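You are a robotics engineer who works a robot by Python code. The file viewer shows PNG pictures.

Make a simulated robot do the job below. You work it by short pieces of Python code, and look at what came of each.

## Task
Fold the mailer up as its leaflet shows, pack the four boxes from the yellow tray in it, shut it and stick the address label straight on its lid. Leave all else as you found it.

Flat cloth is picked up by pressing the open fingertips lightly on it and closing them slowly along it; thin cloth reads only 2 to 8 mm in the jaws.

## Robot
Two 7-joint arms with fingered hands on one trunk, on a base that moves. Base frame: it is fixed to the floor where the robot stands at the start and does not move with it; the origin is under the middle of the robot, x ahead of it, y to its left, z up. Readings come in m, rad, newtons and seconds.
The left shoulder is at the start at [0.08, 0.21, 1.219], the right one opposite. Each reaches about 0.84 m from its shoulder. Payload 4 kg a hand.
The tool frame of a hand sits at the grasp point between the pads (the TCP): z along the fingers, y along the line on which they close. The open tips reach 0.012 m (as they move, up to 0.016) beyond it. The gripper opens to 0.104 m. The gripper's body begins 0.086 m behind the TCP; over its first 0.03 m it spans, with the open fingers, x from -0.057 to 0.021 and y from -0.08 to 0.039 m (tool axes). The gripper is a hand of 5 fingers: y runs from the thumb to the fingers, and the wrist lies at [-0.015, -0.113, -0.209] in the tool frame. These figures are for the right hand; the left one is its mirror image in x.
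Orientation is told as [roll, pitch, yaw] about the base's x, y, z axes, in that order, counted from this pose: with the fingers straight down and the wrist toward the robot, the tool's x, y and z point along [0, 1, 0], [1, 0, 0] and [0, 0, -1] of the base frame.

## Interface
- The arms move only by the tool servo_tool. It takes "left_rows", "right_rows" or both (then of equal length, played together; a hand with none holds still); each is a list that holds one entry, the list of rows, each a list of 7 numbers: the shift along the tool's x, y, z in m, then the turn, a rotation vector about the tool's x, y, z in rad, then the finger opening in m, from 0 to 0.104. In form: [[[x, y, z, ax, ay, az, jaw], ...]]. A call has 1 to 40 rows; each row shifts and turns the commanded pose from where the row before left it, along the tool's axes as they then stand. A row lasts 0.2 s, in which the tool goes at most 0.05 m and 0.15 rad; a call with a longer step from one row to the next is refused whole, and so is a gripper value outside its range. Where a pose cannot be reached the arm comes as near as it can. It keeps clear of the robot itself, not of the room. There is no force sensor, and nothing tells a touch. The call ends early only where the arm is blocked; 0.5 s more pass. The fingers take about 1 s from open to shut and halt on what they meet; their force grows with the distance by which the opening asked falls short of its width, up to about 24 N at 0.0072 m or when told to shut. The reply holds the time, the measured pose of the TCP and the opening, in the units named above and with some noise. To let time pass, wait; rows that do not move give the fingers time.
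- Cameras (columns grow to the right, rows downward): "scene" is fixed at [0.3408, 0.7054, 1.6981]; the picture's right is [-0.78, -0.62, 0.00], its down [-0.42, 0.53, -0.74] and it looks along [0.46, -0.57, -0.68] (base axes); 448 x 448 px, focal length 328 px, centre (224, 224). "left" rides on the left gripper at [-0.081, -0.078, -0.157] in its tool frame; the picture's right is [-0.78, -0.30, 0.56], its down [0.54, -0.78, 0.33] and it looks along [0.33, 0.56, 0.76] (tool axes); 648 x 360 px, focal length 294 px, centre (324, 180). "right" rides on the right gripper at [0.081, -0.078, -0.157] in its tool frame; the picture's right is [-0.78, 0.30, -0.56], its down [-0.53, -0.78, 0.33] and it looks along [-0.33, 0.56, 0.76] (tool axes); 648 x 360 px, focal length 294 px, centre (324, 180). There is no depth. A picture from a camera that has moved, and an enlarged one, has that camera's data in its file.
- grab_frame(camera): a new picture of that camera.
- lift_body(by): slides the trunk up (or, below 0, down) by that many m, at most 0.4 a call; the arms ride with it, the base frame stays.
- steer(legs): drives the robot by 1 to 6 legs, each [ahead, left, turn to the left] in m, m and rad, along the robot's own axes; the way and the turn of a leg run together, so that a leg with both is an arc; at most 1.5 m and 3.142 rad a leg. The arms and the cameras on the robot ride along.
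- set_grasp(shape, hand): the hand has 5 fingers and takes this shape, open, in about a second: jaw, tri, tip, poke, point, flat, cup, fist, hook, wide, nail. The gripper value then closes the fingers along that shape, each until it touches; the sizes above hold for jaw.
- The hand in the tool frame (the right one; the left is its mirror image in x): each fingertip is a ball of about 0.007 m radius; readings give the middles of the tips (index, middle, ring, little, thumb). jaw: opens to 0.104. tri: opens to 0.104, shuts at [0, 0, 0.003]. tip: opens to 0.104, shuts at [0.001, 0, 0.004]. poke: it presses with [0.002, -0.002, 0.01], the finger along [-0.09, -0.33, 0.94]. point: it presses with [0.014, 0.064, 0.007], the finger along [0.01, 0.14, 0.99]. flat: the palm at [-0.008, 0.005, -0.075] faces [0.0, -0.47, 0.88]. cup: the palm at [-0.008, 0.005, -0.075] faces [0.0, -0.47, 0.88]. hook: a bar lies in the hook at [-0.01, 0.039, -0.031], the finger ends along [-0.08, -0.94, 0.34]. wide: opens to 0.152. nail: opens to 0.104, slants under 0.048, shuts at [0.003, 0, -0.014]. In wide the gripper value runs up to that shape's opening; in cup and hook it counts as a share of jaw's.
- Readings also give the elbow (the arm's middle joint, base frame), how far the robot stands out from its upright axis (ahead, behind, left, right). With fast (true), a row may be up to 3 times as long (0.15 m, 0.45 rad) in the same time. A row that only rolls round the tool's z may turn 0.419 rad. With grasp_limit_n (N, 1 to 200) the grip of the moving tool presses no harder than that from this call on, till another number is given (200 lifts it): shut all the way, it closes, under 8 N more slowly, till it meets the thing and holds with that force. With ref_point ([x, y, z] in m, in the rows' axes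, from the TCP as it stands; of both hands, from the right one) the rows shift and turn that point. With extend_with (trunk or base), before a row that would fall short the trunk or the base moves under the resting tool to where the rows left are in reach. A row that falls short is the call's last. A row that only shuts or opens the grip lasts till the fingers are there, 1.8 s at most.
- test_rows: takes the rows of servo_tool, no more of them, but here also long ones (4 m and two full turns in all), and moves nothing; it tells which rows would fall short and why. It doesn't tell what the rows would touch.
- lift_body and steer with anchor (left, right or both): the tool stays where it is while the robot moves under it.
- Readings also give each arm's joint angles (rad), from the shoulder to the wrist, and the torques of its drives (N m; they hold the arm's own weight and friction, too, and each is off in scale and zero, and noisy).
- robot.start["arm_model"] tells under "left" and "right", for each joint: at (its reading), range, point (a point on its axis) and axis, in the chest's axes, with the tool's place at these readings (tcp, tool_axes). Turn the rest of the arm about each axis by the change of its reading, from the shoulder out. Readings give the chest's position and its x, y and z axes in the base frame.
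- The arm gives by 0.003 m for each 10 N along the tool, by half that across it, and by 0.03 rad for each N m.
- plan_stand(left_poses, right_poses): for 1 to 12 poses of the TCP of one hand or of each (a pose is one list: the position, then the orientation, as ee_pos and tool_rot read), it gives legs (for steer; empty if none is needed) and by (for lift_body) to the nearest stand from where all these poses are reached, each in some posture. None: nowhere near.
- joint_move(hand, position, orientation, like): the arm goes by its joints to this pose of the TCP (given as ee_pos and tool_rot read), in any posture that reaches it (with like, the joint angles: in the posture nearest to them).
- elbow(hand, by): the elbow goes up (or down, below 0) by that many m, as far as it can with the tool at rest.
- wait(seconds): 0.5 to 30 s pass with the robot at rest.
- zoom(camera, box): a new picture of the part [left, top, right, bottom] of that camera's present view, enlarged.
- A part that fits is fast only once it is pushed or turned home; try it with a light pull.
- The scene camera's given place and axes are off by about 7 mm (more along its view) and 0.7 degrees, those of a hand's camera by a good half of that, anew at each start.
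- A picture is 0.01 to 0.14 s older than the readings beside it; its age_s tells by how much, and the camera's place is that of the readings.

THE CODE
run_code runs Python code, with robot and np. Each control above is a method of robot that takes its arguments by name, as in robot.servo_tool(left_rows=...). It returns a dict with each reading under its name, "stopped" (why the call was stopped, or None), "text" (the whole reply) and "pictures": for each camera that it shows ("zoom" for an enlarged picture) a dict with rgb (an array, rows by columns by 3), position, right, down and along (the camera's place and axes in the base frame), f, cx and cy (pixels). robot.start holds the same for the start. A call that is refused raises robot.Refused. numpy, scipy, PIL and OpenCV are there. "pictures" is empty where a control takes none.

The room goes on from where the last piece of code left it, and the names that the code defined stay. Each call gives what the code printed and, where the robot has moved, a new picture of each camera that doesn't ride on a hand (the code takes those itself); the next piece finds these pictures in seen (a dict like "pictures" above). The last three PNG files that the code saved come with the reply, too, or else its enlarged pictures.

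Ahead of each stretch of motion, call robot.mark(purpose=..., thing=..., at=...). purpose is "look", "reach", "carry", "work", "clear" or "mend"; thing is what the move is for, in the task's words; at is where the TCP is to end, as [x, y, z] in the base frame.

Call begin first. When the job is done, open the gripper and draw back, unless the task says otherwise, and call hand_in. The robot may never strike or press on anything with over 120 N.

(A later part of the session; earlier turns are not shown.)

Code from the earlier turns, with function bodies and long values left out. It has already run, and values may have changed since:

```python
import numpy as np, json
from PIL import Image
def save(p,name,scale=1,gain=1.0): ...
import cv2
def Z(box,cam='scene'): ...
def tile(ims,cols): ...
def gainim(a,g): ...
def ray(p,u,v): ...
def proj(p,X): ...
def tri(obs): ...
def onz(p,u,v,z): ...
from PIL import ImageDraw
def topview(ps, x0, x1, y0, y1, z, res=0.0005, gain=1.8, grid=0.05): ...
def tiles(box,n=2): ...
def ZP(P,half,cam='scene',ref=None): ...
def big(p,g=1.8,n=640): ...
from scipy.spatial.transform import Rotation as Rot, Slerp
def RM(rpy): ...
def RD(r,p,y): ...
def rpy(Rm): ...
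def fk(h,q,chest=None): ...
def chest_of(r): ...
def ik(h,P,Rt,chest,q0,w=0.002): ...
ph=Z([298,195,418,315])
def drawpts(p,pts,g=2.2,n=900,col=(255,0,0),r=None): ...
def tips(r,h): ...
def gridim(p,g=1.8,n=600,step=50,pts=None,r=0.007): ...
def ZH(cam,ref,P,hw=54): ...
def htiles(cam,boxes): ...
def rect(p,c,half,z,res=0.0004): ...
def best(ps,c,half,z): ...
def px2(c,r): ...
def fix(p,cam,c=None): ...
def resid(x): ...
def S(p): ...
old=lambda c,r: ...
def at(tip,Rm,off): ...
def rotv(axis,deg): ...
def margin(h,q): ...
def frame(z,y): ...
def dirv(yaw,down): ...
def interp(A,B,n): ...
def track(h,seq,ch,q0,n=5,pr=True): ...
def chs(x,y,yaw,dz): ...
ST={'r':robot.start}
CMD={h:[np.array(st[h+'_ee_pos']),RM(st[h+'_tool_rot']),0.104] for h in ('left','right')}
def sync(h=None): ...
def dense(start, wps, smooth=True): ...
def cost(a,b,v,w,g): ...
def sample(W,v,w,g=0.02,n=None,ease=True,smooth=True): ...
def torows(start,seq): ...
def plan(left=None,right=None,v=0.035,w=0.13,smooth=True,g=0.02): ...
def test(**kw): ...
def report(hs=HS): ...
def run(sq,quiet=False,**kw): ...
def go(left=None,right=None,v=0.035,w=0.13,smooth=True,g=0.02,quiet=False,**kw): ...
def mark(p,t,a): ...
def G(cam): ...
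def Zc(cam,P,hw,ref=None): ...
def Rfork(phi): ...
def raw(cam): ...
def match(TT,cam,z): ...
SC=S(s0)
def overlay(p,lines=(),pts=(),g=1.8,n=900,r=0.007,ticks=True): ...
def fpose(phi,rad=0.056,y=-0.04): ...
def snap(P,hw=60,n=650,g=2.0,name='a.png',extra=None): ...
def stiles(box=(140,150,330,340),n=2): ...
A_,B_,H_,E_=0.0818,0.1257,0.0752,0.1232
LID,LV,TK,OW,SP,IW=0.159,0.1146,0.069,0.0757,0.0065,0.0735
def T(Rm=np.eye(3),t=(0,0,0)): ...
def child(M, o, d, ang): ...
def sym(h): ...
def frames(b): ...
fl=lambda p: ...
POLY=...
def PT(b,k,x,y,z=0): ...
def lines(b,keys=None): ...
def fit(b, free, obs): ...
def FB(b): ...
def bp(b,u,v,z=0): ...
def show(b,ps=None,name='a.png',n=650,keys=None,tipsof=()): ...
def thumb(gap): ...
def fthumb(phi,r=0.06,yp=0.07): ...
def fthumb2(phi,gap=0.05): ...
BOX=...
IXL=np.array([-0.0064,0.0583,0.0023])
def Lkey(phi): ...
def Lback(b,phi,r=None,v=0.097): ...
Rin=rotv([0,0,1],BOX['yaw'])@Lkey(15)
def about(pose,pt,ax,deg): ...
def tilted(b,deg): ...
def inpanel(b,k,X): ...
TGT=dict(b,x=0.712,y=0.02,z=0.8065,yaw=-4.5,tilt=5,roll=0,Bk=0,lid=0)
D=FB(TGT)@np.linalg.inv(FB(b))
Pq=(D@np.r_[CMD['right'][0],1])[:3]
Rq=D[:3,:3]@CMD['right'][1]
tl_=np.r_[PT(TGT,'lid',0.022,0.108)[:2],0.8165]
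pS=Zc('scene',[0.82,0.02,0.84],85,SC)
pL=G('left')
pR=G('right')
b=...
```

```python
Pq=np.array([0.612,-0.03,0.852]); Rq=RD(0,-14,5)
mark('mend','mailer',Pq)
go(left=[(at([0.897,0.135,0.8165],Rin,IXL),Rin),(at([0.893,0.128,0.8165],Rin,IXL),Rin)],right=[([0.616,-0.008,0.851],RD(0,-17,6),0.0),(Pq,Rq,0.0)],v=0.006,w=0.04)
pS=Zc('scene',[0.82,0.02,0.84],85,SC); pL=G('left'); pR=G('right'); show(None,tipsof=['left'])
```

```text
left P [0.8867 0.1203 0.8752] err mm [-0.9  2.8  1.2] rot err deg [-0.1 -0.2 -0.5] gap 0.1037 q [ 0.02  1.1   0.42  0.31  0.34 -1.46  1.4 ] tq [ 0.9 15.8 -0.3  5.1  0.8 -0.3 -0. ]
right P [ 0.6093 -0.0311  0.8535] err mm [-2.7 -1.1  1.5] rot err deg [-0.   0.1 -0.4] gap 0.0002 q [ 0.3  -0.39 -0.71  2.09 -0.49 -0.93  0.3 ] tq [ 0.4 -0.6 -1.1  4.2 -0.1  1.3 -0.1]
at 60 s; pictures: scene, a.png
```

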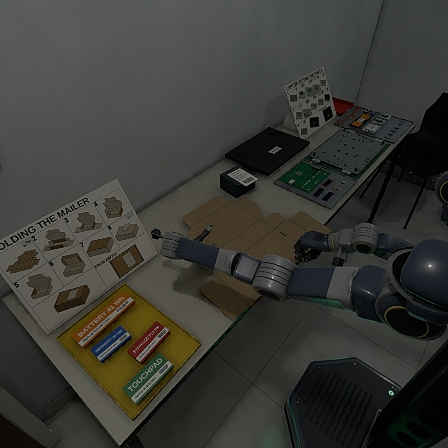

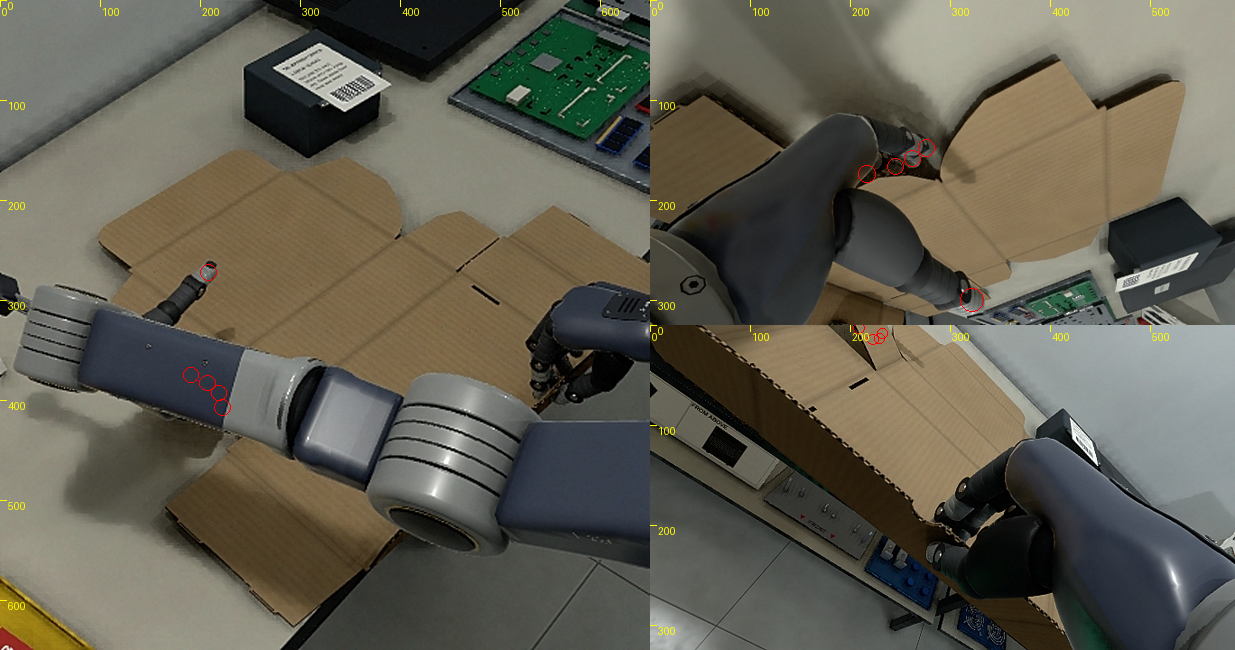

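```python
b=fit(dict(b,yaw=-6,roll=2,y=-0.01,x=0.70,tilt=5,z=0.81,F=80),['x','y','z','yaw','tilt','roll','Bk','lid','oL','oR','F'],[(pS,650,461,271,'base',A_,-B_),(pS,650,554,206,'iR',IW,0.0758),(pS,650,346,157,'dR',0.066,0.129),(pS,650,165,508,'iL',IW,-0.0758),(pS,650,400,236,'lid',0.002,-LV),(pS,650,292,626,'iL',IW,0.0758),(pL,585,408,58,'dL',0.066,-0.129),(pL,585,456,107,'lid',LID,LV),(pL,585,291,181,'lid',0.002,LV),(pR,585,262,176,'F',H_,-0.01),(pR,585,226,46,'base',A_,B_),(pR,585,256,36,'lid',0.002,LV)])
print(inpanel(b,'Bk',tips(ST['r'],'left'))); print(inpanel(b,'F',tips(ST['r'],'right')))
for k,x,y in (('base',-A_,B_),('base',-A_,-B_),('base',A_,B_),('base',A_,-B_),('lid',0,LV),('dL',0.066,-0.069),('tuck',TK,0.1)): 
    X=PT(b,k,x,y); print(k,X)
show(dict(b,eBL=20),(pS,pL,pR))
```

```text
{'x': 0.707, 'y': -0.0147, 'z': 0.8111, 'yaw': -6.4081, 'tilt': 3.2949, 'roll': -0.7956, 'Bk': -1.5709, 'lid': -1.4533, 'oL': 1.0293, 'oR': -2.2856, 'F': 73.3977} res mm [1.4 0.2 2.5 0.9 5.1 0.3 1.4 2.5 2.8 0.8 3.8 2.2]
[[0.0864 0.1651 0.0016]
 [0.0697 0.1603 0.0006]
 [0.0533 0.1613 0.0012]
 [0.0339 0.1752 0.0099]
 [0.0882 0.139  0.1173]]
[[ 0.0448  0.0191  0.0088]
 [ 0.044   0.0369  0.0103]
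 [ 0.0475  0.054   0.0093]
 [ 0.0568  0.069   0.0152]
 [ 0.046   0.0282 -0.0046]]
base [0.6399 0.1193 0.8046]
base [ 0.6117 -0.1305  0.8081]
base [0.8022 0.1011 0.814 ]
base [ 0.774  -0.1487  0.8175]
lid [0.8757 0.0816 0.8164]
dL [0.9517 0.1395 0.8159]
tuck [1.1006 0.0415 0.8177]
at 60 s; pictures: a.png
```

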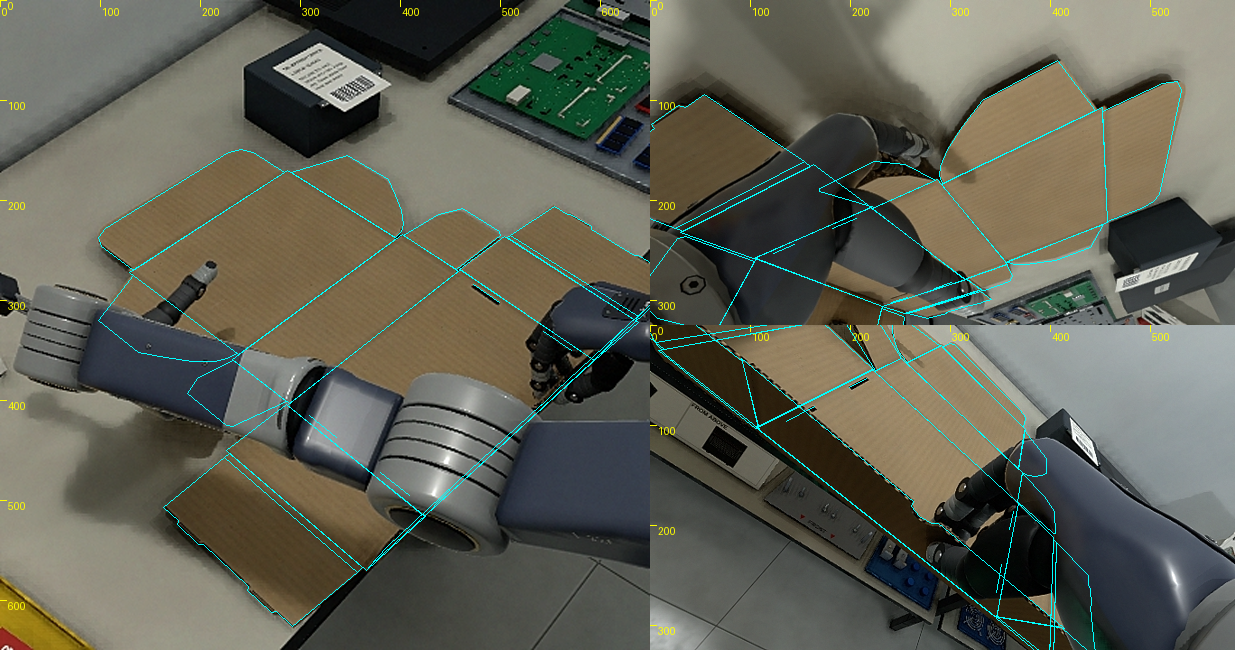

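```python
Pq=np.array([0.591,-0.031,0.841]); Rq=RD(0,-19,5)
mark('work','mailer',Pq)
go(right=[(Pq,Rq,0.0)],v=0.006,w=0.04)
pS=Zc('scene',[0.82,0.02,0.84],85,SC); pL=G('left'); pR=G('right')
b2=dict(b,x=0.686,z=0.806,tilt=7,roll=0,eBL=15); show(b2,tipsof=['left'])
```

```text
right P [ 0.5885 -0.0308  0.8427] err mm [-2.5  0.2  1.7] rot err deg [-0.1 -0.  -0.5] gap 0.0002 q [ 0.25 -0.58 -0.62  2.09 -0.61 -0.65  0.34] tq [ 0.6 -3.3 -1.1  3.4 -0.   0.7 -0. ]
at 61 s; pictures: scene, a.png
```

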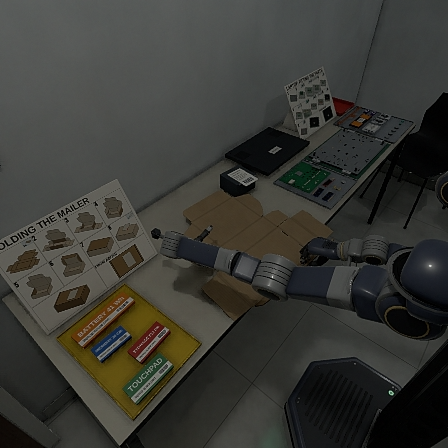

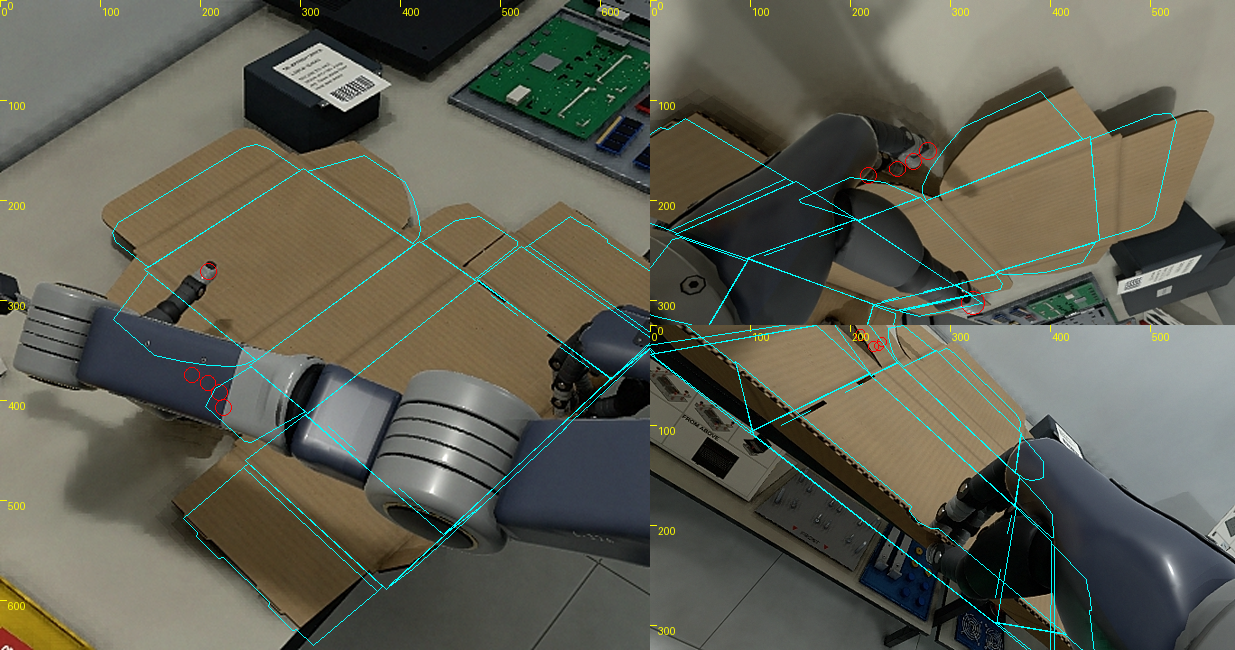

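```python
b=fit(b,['x','y','z','yaw','tilt','roll','Bk','lid','oL','oR','F'],[(pS,650,465,266,'base',A_,-B_),(pS,650,559,201,'iR',IW,0.0758),(pS,650,353,141,'dR',0.066,0.129),(pS,650,172,500,'iL',IW,-0.0758),(pS,650,407,226,'lid',0.002,-LV),(pS,650,300,621,'iL',IW,0.0758),(pL,585,423,86,'dL',0.066,-0.129),(pL,585,472,135,'lid',LID,LV),(pL,585,291,201,'lid',0.002,LV),(pR,585,271,199,'F',H_,-0.01),(pR,585,224,51,'base',A_,B_),(pR,585,257,39,'lid',0.002,LV)])
print(inpanel(b,'Bk',tips(ST['r'],'left'))); print(inpanel(b,'F',tips(ST['r'],'right')))
for k,x,y in (('base',-A_,B_),('base',-A_,-B_),('base',A_,B_),('base',A_,-B_),('lid',0,LV),('dL',0.066,-0.069),('tuck',TK,0.1)): 
    X=PT(b,k,x,y); print(k,X)
show(dict(b,eBL=20),(pS,pL,pR))
```

```text
{'x': 0.703, 'y': -0.0204, 'z': 0.8129, 'yaw': -5.9963, 'tilt': 1.9491, 'roll': -0.9379, 'Bk': 9.1369, 'lid': -5.4326, 'oL': 3.7998, 'oR': -0.8629, 'F': 47.7769} res mm [2.3 0.  3.  2.4 5.6 3.5 3.2 3.6 2.5 5.8 3.5 5.3]
[[ 0.09    0.1691 -0.0129]
 [ 0.0734  0.1644 -0.0112]
 [ 0.0574  0.1654 -0.0078]
 [ 0.0392  0.1794  0.003 ]
 [ 0.1112  0.1422  0.1006]]
[[ 0.0387  0.016   0.0047]
 [ 0.0365  0.0323  0.0058]
 [ 0.0415  0.049   0.0051]
 [ 0.0483  0.0642  0.0134]
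 [ 0.0448  0.023  -0.008 ]]
base [0.6349 0.1131 0.8081]
base [ 0.6085 -0.1369  0.8122]
base [0.7975 0.096  0.8136]
base [ 0.7711 -0.154   0.8177]
lid [0.8697 0.0775 0.8283]
dL [0.9449 0.136  0.834 ]
tuck [1.0939 0.0395 0.851 ]
at 61 s; pictures: a.png
```

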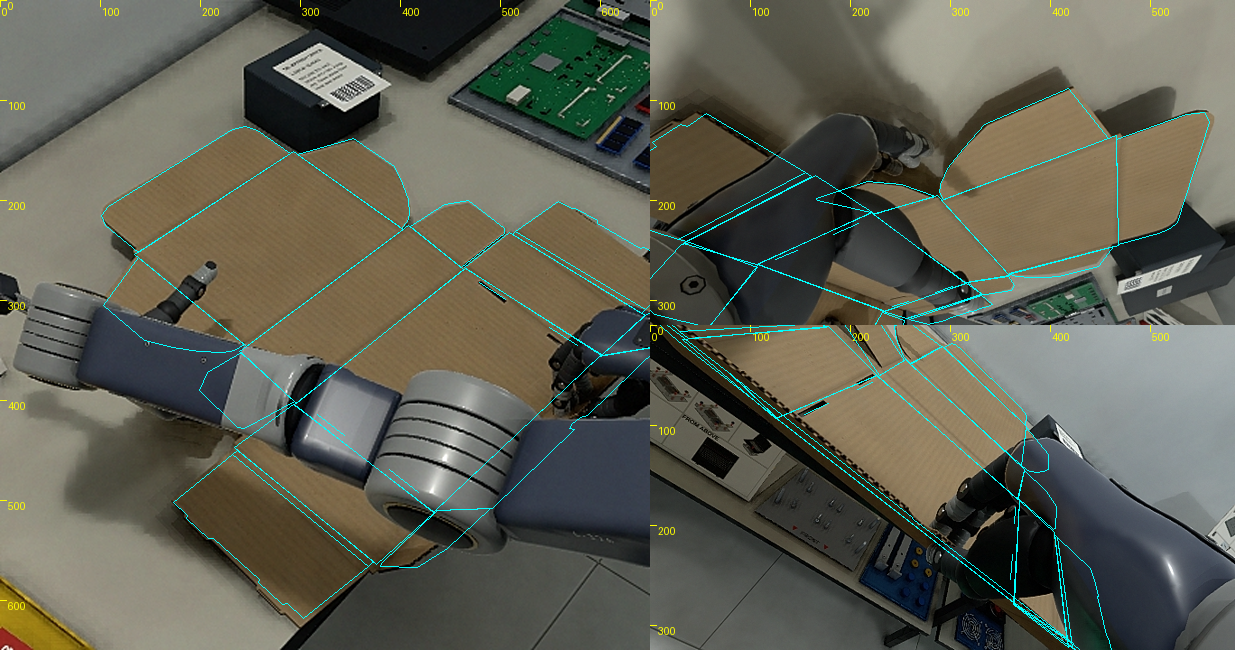

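```python
tl_=np.array([0.896,0.062,0.8135])
mark('reach','mailer back wall',at(tl_,Rin,IXL))
go(left=[(at([0.897,0.11,0.814],Rin,IXL),Rin),(at(tl_,Rin,IXL),Rin)],v=0.012)
pS=Zc('scene',[0.82,0.02,0.84],85,SC); pL=G('left'); pR=G('right')
show(dict(b,eBL=40),tipsof=['left'])
```

```text
left P [0.8892 0.0536 0.8717] err mm [-1.4  2.1  0.7] rot err deg [ 0.2  0.1 -0.3] gap 0.1038 q [-0.09  1.11  0.42  0.28  0.34 -1.37  1.49] tq [-0.  15.4 -0.2  5.5  0.8 -0.2  0. ]
at 63 s; pictures: scene, a.png
```

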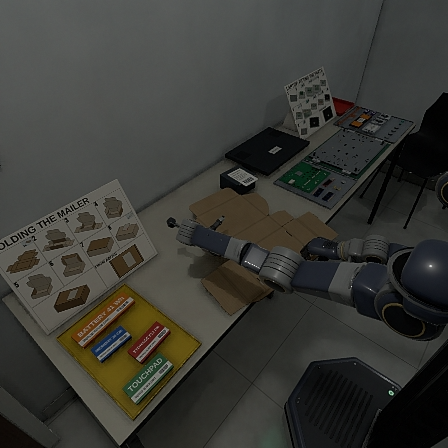

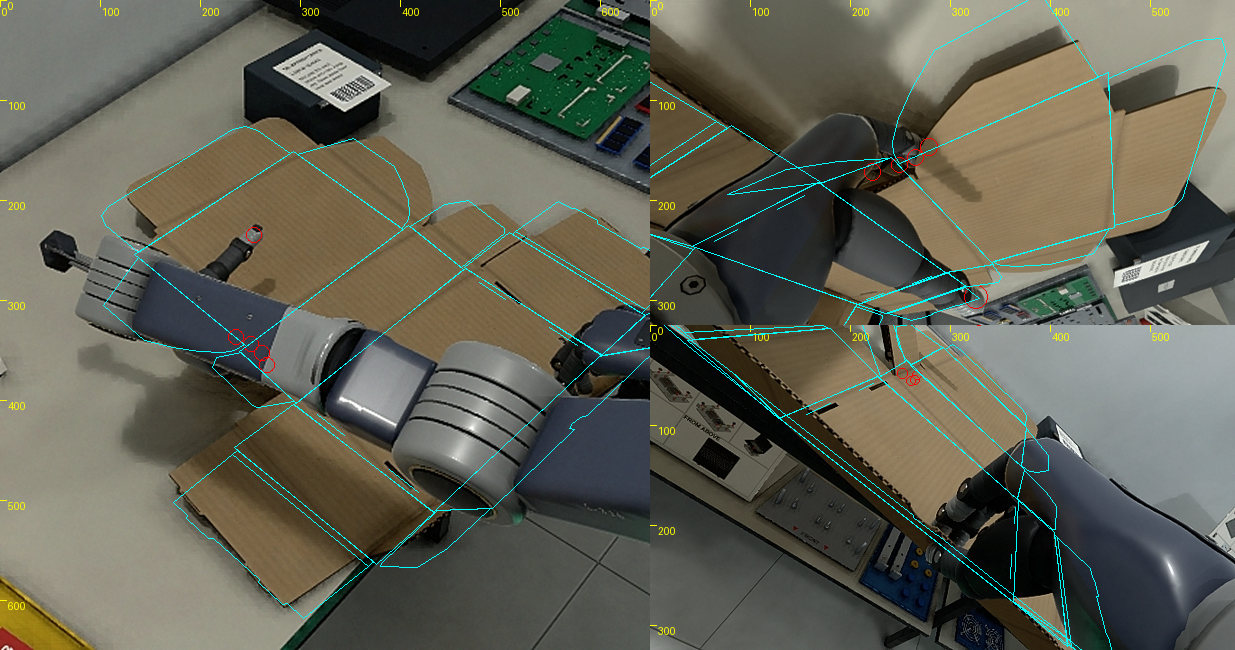

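```python
b=fit(b,['x','y','z','yaw','tilt','roll','Bk','lid','oL','oR','F'],[(pS,650,482,266,'base',A_,-B_),(pS,650,586,208,'iR',IW,0.0758),(pS,650,383,137,'dR',0.066,0.129),(pS,650,169,474,'iL',IW,-0.0758),(pS,650,431,222,'lid',0.002,-LV),(pS,650,281,604,'iL',IW,0.0758),(pL,585,428,41,'dL',0.066,-0.129),(pL,585,475,111,'lid',LID,LV),(pL,585,266,176,'lid',0.002,LV),(pR,585,277,199,'F',H_,-0.01),(pR,585,247,50,'base',A_,B_),(pR,585,274,39,'lid',0.002,LV)])
print(inpanel(b,'Bk',tips(ST['r'],'left'))); print(inpanel(b,'F',tips(ST['r'],'right')))
for k,x,y in (('base',-A_,B_),('base',-A_,-B_),('base',A_,B_),('base',A_,-B_),('lid',0,LV),('dL',0.066,-0.069),('dR',0.066,0.129),('tuck',TK,-0.1)): 
    X=PT(b,k,x,y); print(k,X)
q1=Zc('left',tips(ST['r'],'left')[1],70,pL); q2=Zc('right',tips(ST['r'],'left')[1],70,pR)
Image.fromarray(np.hstack([overlay(q,lines(dict(b,eBL=60),['Bk','lid','eBL','dL']),tips(ST['r'],'left'),n=648,g=1.8) for q in (q1,q2)])).save('a.png')
```

```text
{'x': 0.6985, 'y': -0.0267, 'z': 0.8202, 'yaw': -10.5444, 'tilt': 4.1283, 'roll': 1.369, 'Bk': 3.4774, 'lid': -3.2073, 'oL': -1.6402, 'oR': -0.9041, 'F': 49.979} res mm [2.9 0.9 0.2 2.3 8.2 5.5 1.1 1.2 6.8 9.5 3.6 7.1]
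[[ 0.0911  0.1244 -0.0274]
 [ 0.0756  0.1188 -0.0264]
 [ 0.0595  0.1186 -0.024 ]
 [ 0.0405  0.1298 -0.0144]
 [ 0.1083  0.1024  0.088 ]]
[[ 0.0339  0.0173  0.0066]
 [ 0.0316  0.0337  0.0076]
 [ 0.0358  0.0502  0.0098]
 [ 0.0422  0.0648  0.0194]
 [ 0.0398  0.0255 -0.0053]]
base [0.641  0.1118 0.8173]
base [ 0.5955 -0.1353  0.8114]
base [0.8014 0.082  0.8291]
base [ 0.7559 -0.1652  0.8231]
lid [0.8727 0.0573 0.8388]
dL [0.9523 0.1096 0.8457]
dR [ 0.9456 -0.2565  0.8417]
tuck [ 1.0573 -0.1953  0.8512]
at 63 s; pictures: a.png
```

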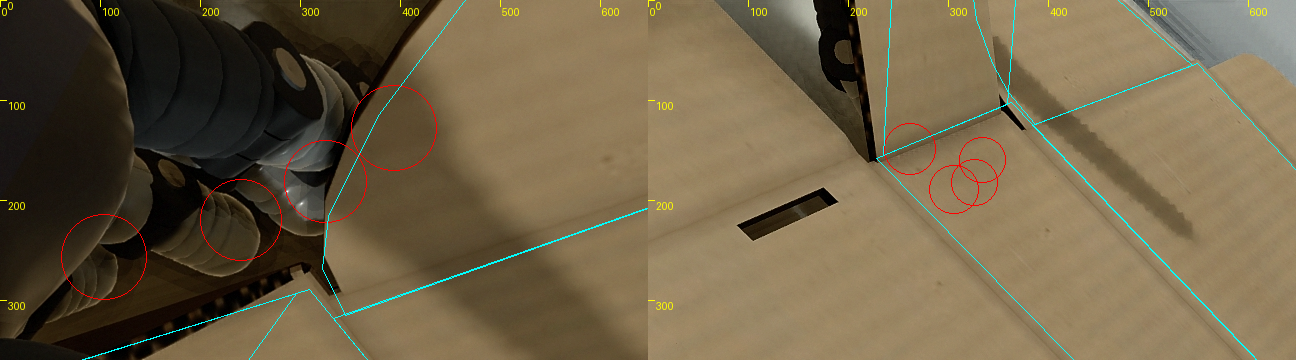

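```python
MR=np.array([-0.0103,0.0587,0.0042])
RHr=RD(0,-6,-8); tip=np.array([0.703,-0.012,0.809])
Pr=at(tip,RHr,MR); print(Pr)
mark('work','mailer floor',Pr)
go(right=[([0.607,-0.033,0.841],RD(0,-14,0),0.0)],v=0.006,w=0.05,quiet=True)
go(right=[([0.615,-0.025,0.838],RD(0,-12,-3),0.035),(Pr+[0,0,0.006],RHr,0.104),(Pr+[0,0,-0.005],RHr,0.104)],v=0.012,g=0.02)
report(['left'])
pS=Zc('scene',[0.80,0.0,0.84],85,SC); pL=G('left'); pR=G('right')
b2=dict(b,z=0.801,tilt=0,roll=0,Bk=18,lid=-5,F=80,eBL=50,oL=0,oR=0); show(b2,tipsof=['left'])
```

```text
[0.6462 0.0064 0.807 ]
right P [0.6448 0.0063 0.806 ] err mm [-1.4 -0.1  4. ] rot err deg [-0.2 -0.8 -0.3] gap 0.1013 q [ 0.6   0.08 -1.39  1.77 -0.54 -1.32  0.96] tq [ 1.6  1.4  0.4  3.2 -0.1  0.4  0. ]
left P [0.8904 0.0534 0.8697] err mm [-0.2  1.9 -1.3] rot err deg [ 0.2 -0.1 -0.4] gap 0.1038 q [-0.09  1.11  0.42  0.29  0.34 -1.37  1.49] tq [ 0.1 16.8  0.2  6.4  1.2 -0.2  0. ]
at 67 s; pictures: scene, a.png
```

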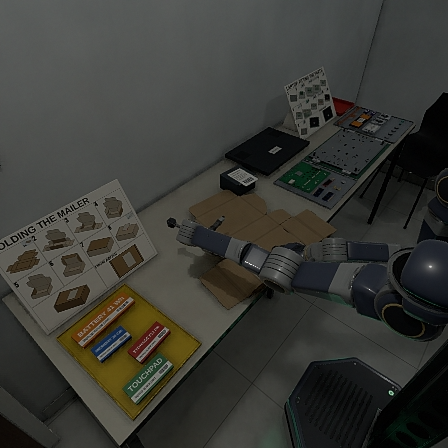

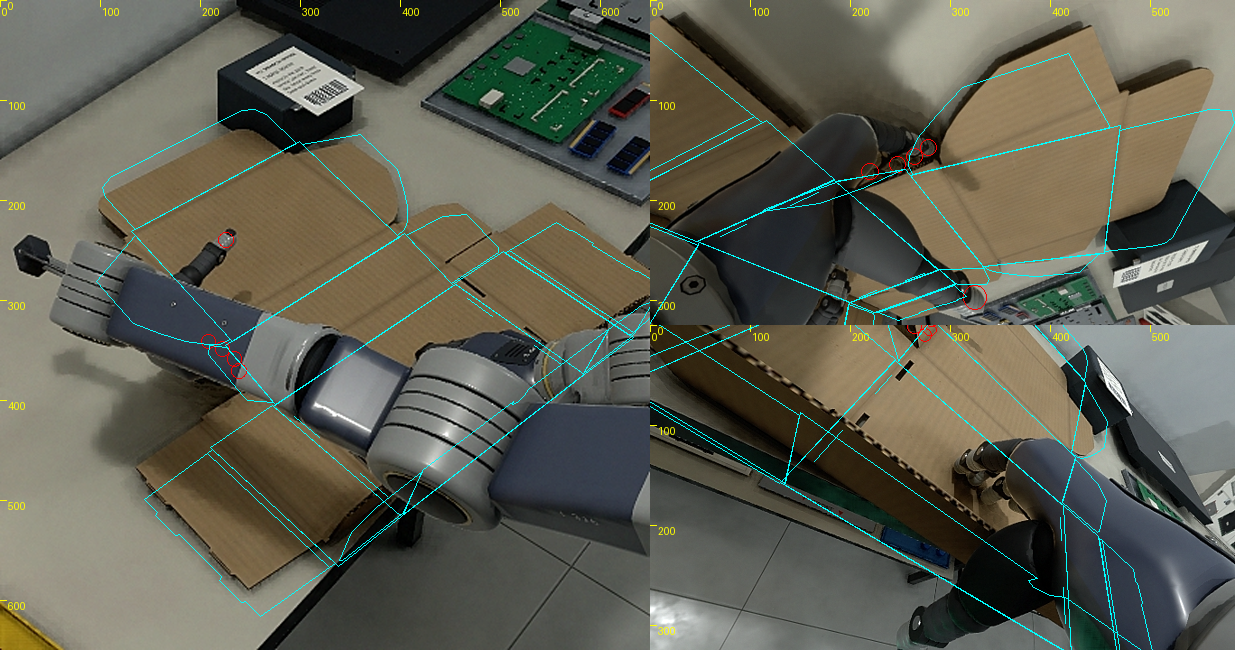

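```python
b=fit(dict(b2,x=0.72),['x','y','z','yaw','tilt','roll','Bk','lid','F'],[(pS,650,446,262,'base',A_,-B_),(pS,650,551,202,'iR',IW,0.0758),(pS,650,352,136,'dR',0.066,0.129),(pS,650,137,466,'iL',IW,-0.0758),(pS,650,395,217,'lid',0.002,-LV),(pS,650,248,588,'iL',IW,0.0758),(pL,585,438,25,'dL',0.066,-0.129),(pL,585,479,92,'lid',LID,LV),(pL,585,294,163,'lid',0.002,LV),(pR,585,268,22,'base',A_,B_),(pL,585,15,14,'iL',IW,-0.0758),(pR,585,116,33,'F',H_,-E_)])
print(inpanel(b,'Bk',tips(ST['r'],'left'))); print(inpanel(b,'base',tips(ST['r'],'right')))
q1=Zc('left',tips(ST['r'],'left')[1],80,pL); q2=Zc('right',tips(ST['r'],'left')[1],100,pR)
Image.fromarray(np.hstack([overlay(q,lines(dict(b,eBL=50),['Bk','lid','eBL','dL','base']),tips(ST['r'],'left'),n=648,g=1.8) for q in (q1,q2)])).save('a.png')
```

```text
{'x': 0.7157, 'y': -0.0331, 'z': 0.8228, 'yaw': -11.7676, 'tilt': -3.5434, 'roll': -1.3536, 'Bk': 10.8744, 'lid': -6.4359, 'F': 55.7311} res mm [3.9 4.8 1.7 7.  6.8 6.5 1.8 2.1 5.8 4.2 2.1 8.6]
[[ 0.0735  0.1314 -0.0121]
 [ 0.0583  0.1261 -0.0119]
 [ 0.0413  0.1252 -0.0105]
 [ 0.0221  0.1368  0.0004]
 [ 0.0901  0.104   0.1022]]
[[-0.011   0.0337 -0.008 ]
 [-0.0063  0.0175 -0.0087]
 [-0.017   0.0008 -0.0108]
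 [-0.0237 -0.0162  0.0048]
 [-0.1353  0.0209 -0.0339]]
at 67 s; pictures: a.png
```

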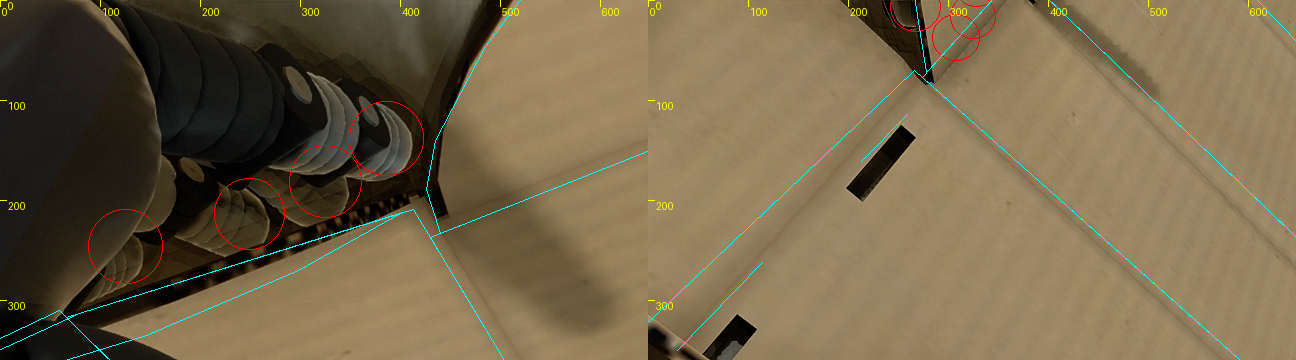

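```python
def spheres(h,g):
    t=g/0.104; yt=g/2+0.007; o=[]
    mix=lambda a,b_:np.array(a)*(1-t)+np.array(b_)*t
    for nm,xt,zt,m,dz in (('i',0.006,0.0035,(0.010,0.027,-0.078),0),('m',-0.011,0.004,(-0.010,0.029,-0.075),0.002),('r',-0.027,0.0,(-0.028,0.026,-0.079),-0.002),('l',-0.043,-0.012-0.007*t,(-0.045,0.018,-0.087),-0.014)):
        tip=np.array([xt,yt,zt]); m=np.array(m); pip=np.r_[(xt+m[0])/2,mix((0.032,-0.034+dz),(0.060,-0.044+dz))]; dip=np.r_[xt,mix((0.020,-0.010+dz),(0.064,-0.016+dz))]
        o+=[(nm+'tip',tip,0.0072),(nm+'dip',dip,0.008),(nm+'mid',(dip+pip)/2,0.008),(nm+'pip',pip,0.009),(nm+'prox',(pip+m)/2,0.009),(nm+'mcp',m,0.012)]
    for x in (0.008,-0.017,-0.042):
        o+=[('palm1',np.array([x,0.004,-0.092]),0.015),('palm2',np.array([x,-0.022,-0.107]),0.016)]
    o+=[('tbase',np.array([0,-0.045,-0.097]),0.021),('tmid',np.r_[0,mix((-0.036,-0.06),(-0.045,-0.062))],0.016),('tprox',np.r_[0,mix((-0.03,-0.04),(-0.051,-0.04))],0.012),('tip_',np.r_[0,mix((-0.022,-0.018),(-0.056,-0.02))],0.011),('ttip',np.array([0,-yt-0.002,0.003]),0.008)]
    o+=[('flange',np.array([-0.015,-0.06,-0.138]),0.038),('fl2',np.array([-0.015,-0.087,-0.174]),0.04),('wrist',np.array([-0.015,-0.113,-0.209]),0.052),('cam',np.array([0.085,-0.084,-0.165]),0.022)]
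    sx=np.array([-1 if h=='left' else 1,1,1]); return [(n,c*sx,r) for n,c,r in o]
def wsph(h,pose): return [(n,pose[0]+pose[1]@c,r) for n,c,r in spheres(h,pose[2])]
def drawhands(p,poses,n=700,g=2.0,b=None):
    a=overlay(p,lines(b) if b else [],n=n,g=g); im=Image.fromarray(a); d=ImageDraw.Draw(im); s_=n/p['rgb'].shape[1]
    for h,pose in poses:
        for nm,c,r in wsph(h,pose):
            dep=(c-p['position'])@p['along']
            if dep<0.03: continue
            u,v=proj(p,c)*s_; rr=r*p['f']*s_/dep; d.ellipse([u-rr,v-rr,u+rr,v+rr],outline=(255,60,60))
    return np.array(im)
def meas(h): r=ST['r']; return [np.array(r[h+'_ee_pos']),RM(r[h+'_tool_rot']),r[h+'_finger_gap']]
obs=[(pS,650,446,262,'base',A_,-B_),(pS,650,551,202,'iR',IW,0.0758),(pS,650,352,136,'dR',0.066,0.129),(pS,650,137,466,'iL',IW,-0.0758),(pS,650,395,217,'lid',0.002,-LV),(pS,650,248,588,'iL',IW,0.0758),(pL,585,438,25,'dL',0.066,-0.129),(pL,585,479,92,'lid',LID,LV),(pL,585,294,163,'lid',0.002,LV),(pR,585,268,22,'base',A_,B_),(pL,585,15,14,'iL',IW,-0.0758)]
b=fit(dict(b2,x=0.72),['x','y','yaw','Bk','lid','oL','oR'],obs)
b3=fit(b,['x','y','z','yaw','tilt','roll','Bk','lid','oL','oR'],obs)
st0=robot.start
Image.fromarray(np.hstack([drawhands(S(ph),[('left',[np.array(st0['left_ee_pos']),RM(st0['left_tool_rot']),0.104])],n=650),drawhands(pS,[],n=650,b=dict(b,eBL=45))])).save('a.png')
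print(inpanel(b,'Bk',tips(ST['r'],'left')))
```

```text
{'x': 0.7204, 'y': -0.0406, 'yaw': -10.976, 'Bk': 17.1023, 'lid': -16.221, 'oL': 3.4184, 'oR': 3.8379} res mm [ 6.6  3.4  5.1  2.2  8.   4.9  4.5  2.4  5.9 11.2  4.8]
{'x': 0.7179, 'y': -0.0379, 'z': 0.8091, 'yaw': -11.3618, 'tilt': 3.901, 'roll': -1.7891, 'Bk': 3.4432, 'lid': -6.5263, 'oL': 3.6446, 'oR': -3.0409} res mm [4.7 0.1 0.8 2.4 6.5 1.7 1.9 1.7 3.2 3.4 1.7]
[[ 0.07    0.1358 -0.01  ]
 [ 0.055   0.1305 -0.0071]
 [ 0.0385  0.1299 -0.0029]
 [ 0.0215  0.1419  0.0109]
 [ 0.1056  0.1111  0.1005]]
at 67 s; pictures: a.png
```

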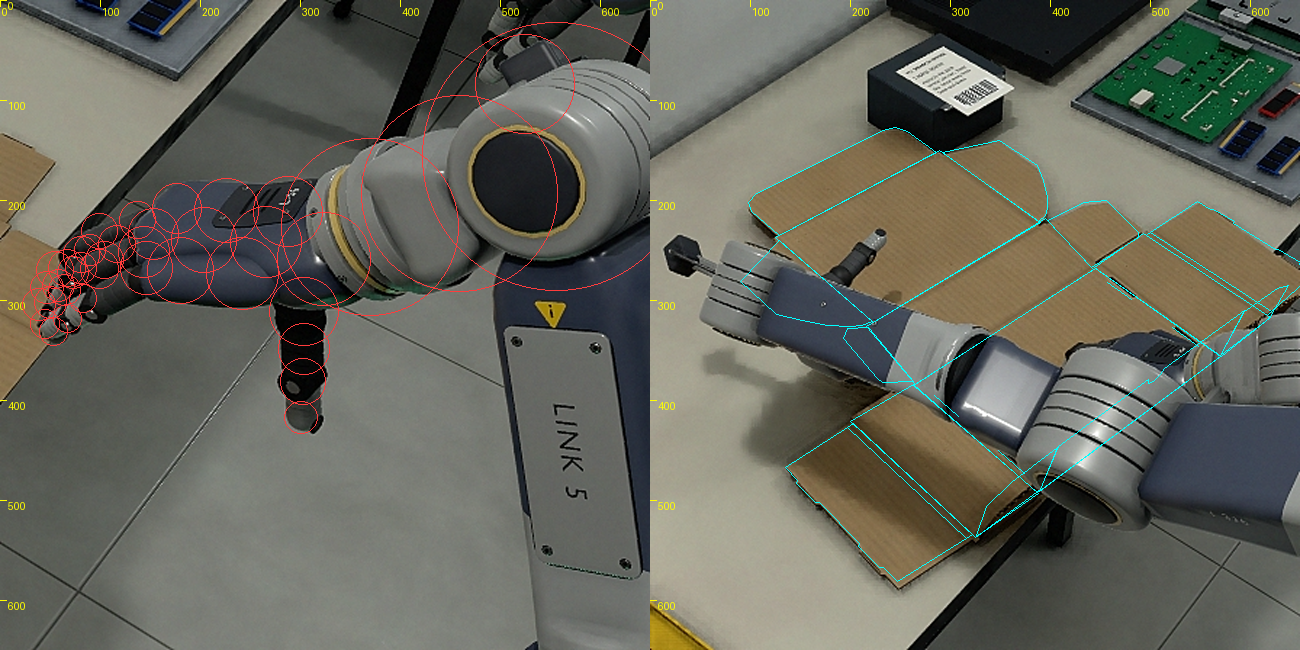

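```python
from matplotlib.path import Path as MPath
def pdist(f,k,X):
    # signed-free distance of points to a panel
    Lc=(np.linalg.inv(f[k])@np.c_[X,np.ones(len(X))].T).T[:,:3]; pl=np.array(POLY[k]); ins=MPath(pl).contains_points(Lc[:,:2])
    a=pl; b_=np.roll(pl,-1,0); d=b_-a; t=np.clip(((Lc[:,None,:2]-a)*d).sum(-1)/(d*d).sum(-1),0,1)
    e=np.linalg.norm(Lc[:,None,:2]-(a+t[...,None]*d),axis=-1).min(1); e[ins]=0
    return np.hypot(e,Lc[:,2])-0.001
def edge_x(y): return 0.650+(y-0.03)*0.027
SHR={'flange':0.007,'fl2':0.006,'wrist':0.008}
def clear(h,pose,b,other=None,thr=0.002,skip=()):
    sp=wsph(h,pose); X=np.array([c for n,c,r in sp]); Rr=np.array([r-SHR.get(n,0) for n,c,r in sp]); f=frames(b); out=[]
    dx=np.maximum(edge_x(X[:,1])-X[:,0],0); dz=np.maximum(X[:,2]-0.80,0)+np.minimum(X[:,2]-0.775,0)
    D={'table':np.hypot(dx,dz)-Rr}
    for k in POLY:
        if k not in skip: D[k]=pdist(f,k,X)-Rr
    if other is not None:
        so=wsph('left' if h=='right' else 'right',other); Y=np.array([c for n,c,r in so]); Ro=np.array([r-SHR.get(n,0) for n,c,r in so])
        D['HAND']=(np.linalg.norm(X[:,None]-Y,axis=-1)-Ro).min(1)-Rr-0.015
    for k,d in D.items():
        if d.min()<thr: out.append('%s:%s %.0f'%(k,sp[int(d.argmin())][0],d.min()*1000))
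    return ', '.join(out)
def ftip(h,g,i=1):
    c=[c for n,c,r in spheres(h,g) if n==['itip','mtip','rtip','ltip','ttip'][i]][0]; return c
BOX=dict(b,oL=0,oR=0,F=77,lid=0,z=0.802,x=0.7195,y=-0.0395,yaw=-11.2)
KF=np.array([[17,.104,-13,17,17,.056,.129],[35,.06,0,19,14,.058,.124],[55,.022,14,18,6,.06,.116],[70,.010,25,12,0,.06,.110],[90,.008,28,4,0,.06,.108],[115,.008,32,0,12,.06,.108],[140,.012,40,-3,28,.06,.108]])
def Lb(b,phi):
    g,a,s_,lag,r,v=[float(np.interp(phi,KF[:,0],KF[:,i])) for i in range(1,7)]
    M=frames(dict(b,Bk=phi))['Bk']; e,vh,n=M[:3,0],M[:3,1],-M[:3,2]; a,s_,lag=np.radians([a,s_,lag])
    Rm=frame(-vh*np.cos(a)*np.cos(s_)-e*np.sin(a)*np.cos(s_)+n*np.sin(s_),n*np.cos(lag)-e*np.sin(lag))
    return at((M@np.array([r,v,-0.0085,1]))[:3],Rm,ftip('left',g)),Rm,g
p0=Lb(BOX,17); print(p0[0]-CMD['left'][0],np.degrees(Rot.from_matrix(p0[1]@CMD['left'][1].T).as_rotvec()))
for phi in (25,35,45,55,70,90,105,120,135): print(phi,Lb(BOX,phi)[0],clear('left',Lb(BOX,phi),dict(BOX,Bk=phi),meas('right')),'| R:',clear('right',meas('right'),dict(BOX,Bk=phi)))
test(left=[Lb(BOX,p) for p in range(25,136,10)],v=0.012,w=0.1)
```

```text
Traceback (most recent call last):
  File "code48", line 1, in <module>
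    from matplotlib.path import Path as MPath
ModuleNotFoundError: No module named 'matplotlib'
at 67 s; pictures: none, as the robot has not moved
```

```python
def pdist(f,k,X):
    Lc=(np.linalg.inv(f[k])@np.c_[X,np.ones(len(X))].T).T[:,:3]; pl=(np.array(POLY[k])*1000).astype(np.float32)
    e=np.array([max(0,-cv2.pointPolygonTest(pl,(float(x*1000),float(y*1000)),True))/1000 for x,y in Lc[:,:2]])
    return np.hypot(e,Lc[:,2])-0.001
def edge_x(y): return 0.650+(y-0.03)*0.027
SHR={'flange':0.007,'fl2':0.006,'wrist':0.008}
def clear(h,pose,b,other=None,thr=0.002,skip=()):
    sp=wsph(h,pose); X=np.array([c for n,c,r in sp]); Rr=np.array([r-SHR.get(n,0) for n,c,r in sp]); f=frames(b); out=[]
    dx=np.maximum(edge_x(X[:,1])-X[:,0],0); dz=np.maximum(X[:,2]-0.80,0)+np.minimum(X[:,2]-0.775,0)
    D={'table':np.hypot(dx,dz)-Rr}
    for k in POLY:
        if k not in skip: D[k]=pdist(f,k,X)-Rr
    if other is not None:
        so=wsph('left' if h=='right' else 'right',other); Y=np.array([c for n,c,r in so]); Ro=np.array([r-SHR.get(n,0) for n,c,r in so])
        D['HAND']=(np.linalg.norm(X[:,None]-Y,axis=-1)-Ro).min(1)-Rr-0.015
    for k,d in D.items():
        if d.min()<thr: out.append('%s:%s %.0f'%(k,sp[int(d.argmin())][0],d.min()*1000))
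    return ', '.join(out)
def ftip(h,g,i=1):
    return [c for n,c,r in spheres(h,g) if n==['itip','mtip','rtip','ltip','ttip'][i]][0]
BOX=dict(b,oL=0,oR=0,F=77,lid=0,z=0.802,x=0.7195,y=-0.0395,yaw=-11.2)
KF=np.array([[17,.104,-13,17,17,.056,.129],[35,.06,0,19,14,.058,.124],[55,.022,14,18,6,.06,.116],[70,.010,25,12,0,.06,.110],[90,.008,28,4,0,.06,.108],[115,.008,32,0,12,.06,.108],[140,.012,40,-3,28,.06,.108]])
def Lb(b,phi):
    g,a,s_,lag,r,v=[float(np.interp(phi,KF[:,0],KF[:,i])) for i in range(1,7)]
    M=frames(dict(b,Bk=phi))['Bk']; e,vh,n=M[:3,0],M[:3,1],-M[:3,2]; a,s_,lag=np.radians([a,s_,lag])
    Rm=frame(-vh*np.cos(a)*np.cos(s_)-e*np.sin(a)*np.cos(s_)+n*np.sin(s_),n*np.cos(lag)-e*np.sin(lag))
    return at((M@np.array([r,v,-0.0085,1]))[:3],Rm,ftip('left',g)),Rm,g
p0=Lb(BOX,17); print(p0[0]-CMD['left'][0],np.degrees(Rot.from_matrix(p0[1]@CMD['left'][1].T).as_rotvec()))
for phi in (25,35,45,55,70,90,105,120,135): print(phi,Lb(BOX,phi)[0],clear('left',Lb(BOX,phi),dict(BOX,Bk=phi),meas('right')),'| R:',clear('right',meas('right'),dict(BOX,Bk=phi)))
test(left=[Lb(BOX,p) for p in range(25,136,10)],v=0.012,w=0.1)
```

```text
[ 0.001   0.0011 -0.0023] [0.5126 0.0532 0.455 ]
25 [0.8817 0.0508 0.8683] Bk:rtip -3, eBL:rtip -3 | R: table:mtip 2, base:mtip -1
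35 [0.8717 0.0497 0.8664] Bk:rtip -4, eBL:rtip -4 | R: table:mtip 2, base:mtip -1
45 [0.8619 0.0485 0.8661] Bk:rtip -3, eBL:rtip -3 | R: table:mtip 2, base:mtip -1
55 [0.8551 0.0474 0.8661] Bk:rtip -3, eBL:rtip -3, lid:itip 2 | R: table:mtip 2, base:mtip -1
70 [0.8404 0.0453 0.8697] Bk:rtip -1, eBL:rtip -0, lid:itip 0, dL:imcp 1 | R: table:mtip 2, base:mtip -1
90 [0.8176 0.0488 0.8732] Bk:rtip 0, eBL:rtip 1, lid:itip 0, dL:palm1 -1 | R: table:mtip 2, base:mtip -1
105 [0.8005 0.0516 0.8715] Bk:rtip -2, eBL:rtip -1, dL:palm1 -6 | R: table:mtip 2, base:mtip -1
120 [0.7839 0.0539 0.8654] Bk:rtip -3, eBL:rtip -2, dL:palm1 -8 | R: table:mtip 2, base:mtip -1
135 [0.7686 0.0551 0.8548] Bk:rtip -5, eFL:flange -1, eBL:rtip -4, dL:palm1 -5 | R: table:mtip 2, base:mtip -1
24 rows; every row is in reach
left fingertips at the last pose, as now bent (base frame): [[0.818, 0.052, 0.885], [0.826, 0.06, 0.872], [0.832, 0.072, 0.863], [0.83, 0.097, 0.858], [0.715, 0.056, 0.826]]
at 67 s; pictures: scene
```

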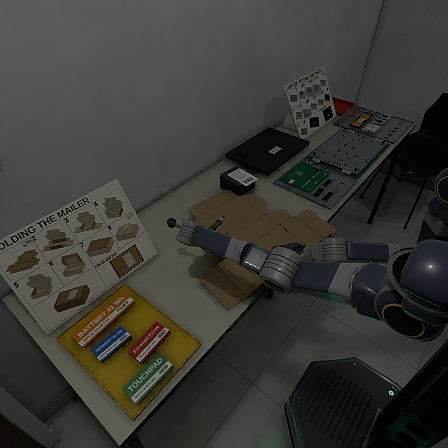

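```python
mark('work','mailer back wall',Lb(BOX,70)[0])
go(right=[(Pr+[0,0,-0.009],RHr,0.104)],v=0.005,quiet=True)
go(left=[Lb(BOX,p) for p in (25,35,45,55,70)],v=0.008,w=0.09,g=0.012)
report(['right'])
pS=Zc('scene',[0.80,0.0,0.88],85,SC); pL=G('left'); pR=G('right')
show(dict(BOX,Bk=70),tipsof=['left'])
```

```text
left P [0.8429 0.0589 0.868 ] err mm [ 2.5 13.6 -1.7] rot err deg [0.7 0.1 1.4] gap 0.049 q [-0.21  0.61  0.38  1.    0.73 -1.13  0.22] tq [-7.2 14.1 -4.7  6.5  3.2 -2.2 -0.2]
right P [0.6487 0.0059 0.8116] err mm [ 2.5 -0.5 13.6] rot err deg [-0.7 -3.1 -0.9] gap 0.0942 q [ 0.61  0.05 -1.39  1.77 -0.6  -1.3   0.96] tq [-1.1 -3.9 -1.4 -1.2  2.  -0.9 -0.1]
at 72 s; pictures: scene, a.png
```

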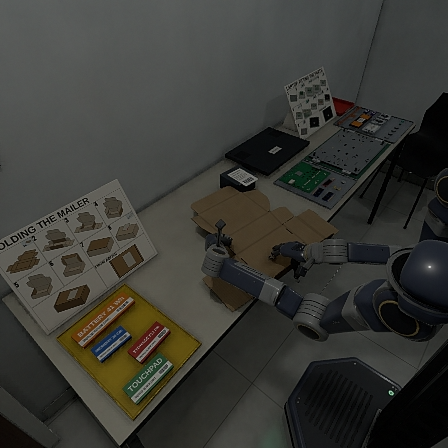

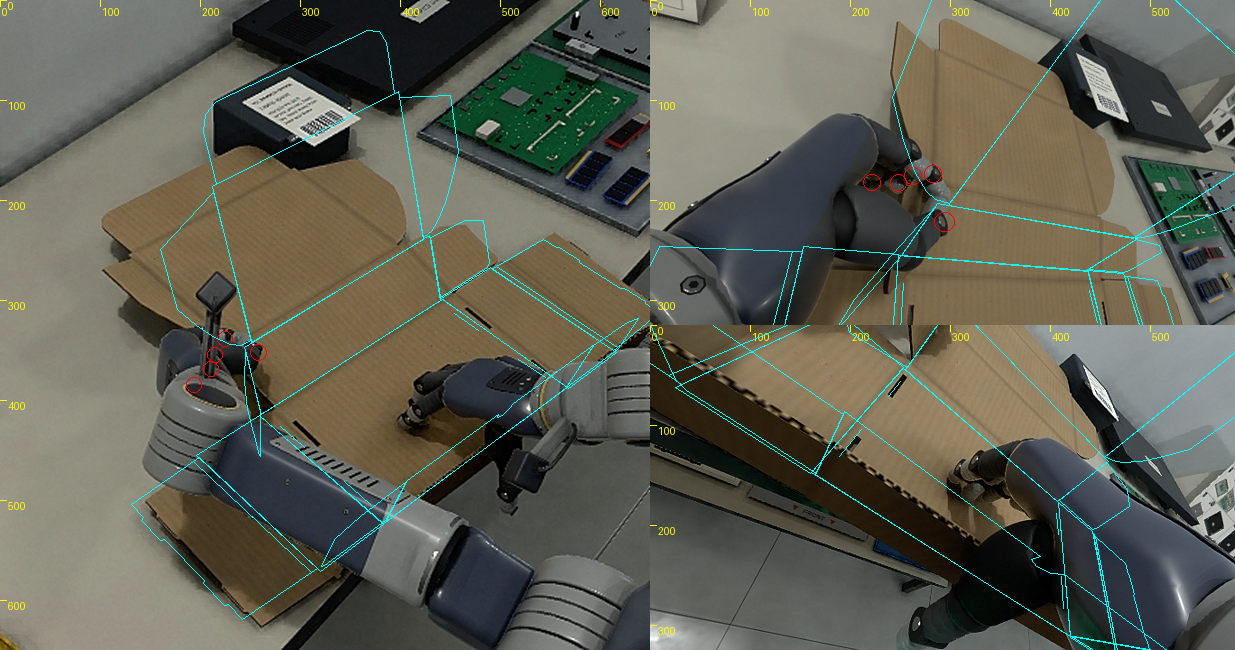

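```python
tp=tips(ST['r'],'left'); print(tp, ST['r']['left_fingertips'])
q0=Zc('scene',[0.83,0.07,0.85],36,SC); q1=Zc('left',tp[1],130,pL); q2=Zc('right',[0.80,0.06,0.83],130,pR)
Image.fromarray(np.hstack([overlay(q0,[],tp,n=720,g=2.4),np.vstack([overlay(q,[],tp,n=648,g=1.8) for q in (q1,q2)])])).save('a.png')
```

```text
[[0.8785 0.052  0.8581]
 [0.8828 0.0625 0.8422]
 [0.8798 0.0724 0.8332]
 [0.8825 0.0937 0.827 ]
 [0.8355 0.0568 0.8712]] [[-0.0033, 0.0368, 0.0072], [0.0141, 0.0452, 0.005], [0.0272, 0.0449, 0.0009], [0.042, 0.0496, -0.0152], [-0.002, -0.008, 0.0011]]
at 72 s; pictures: a.png
```

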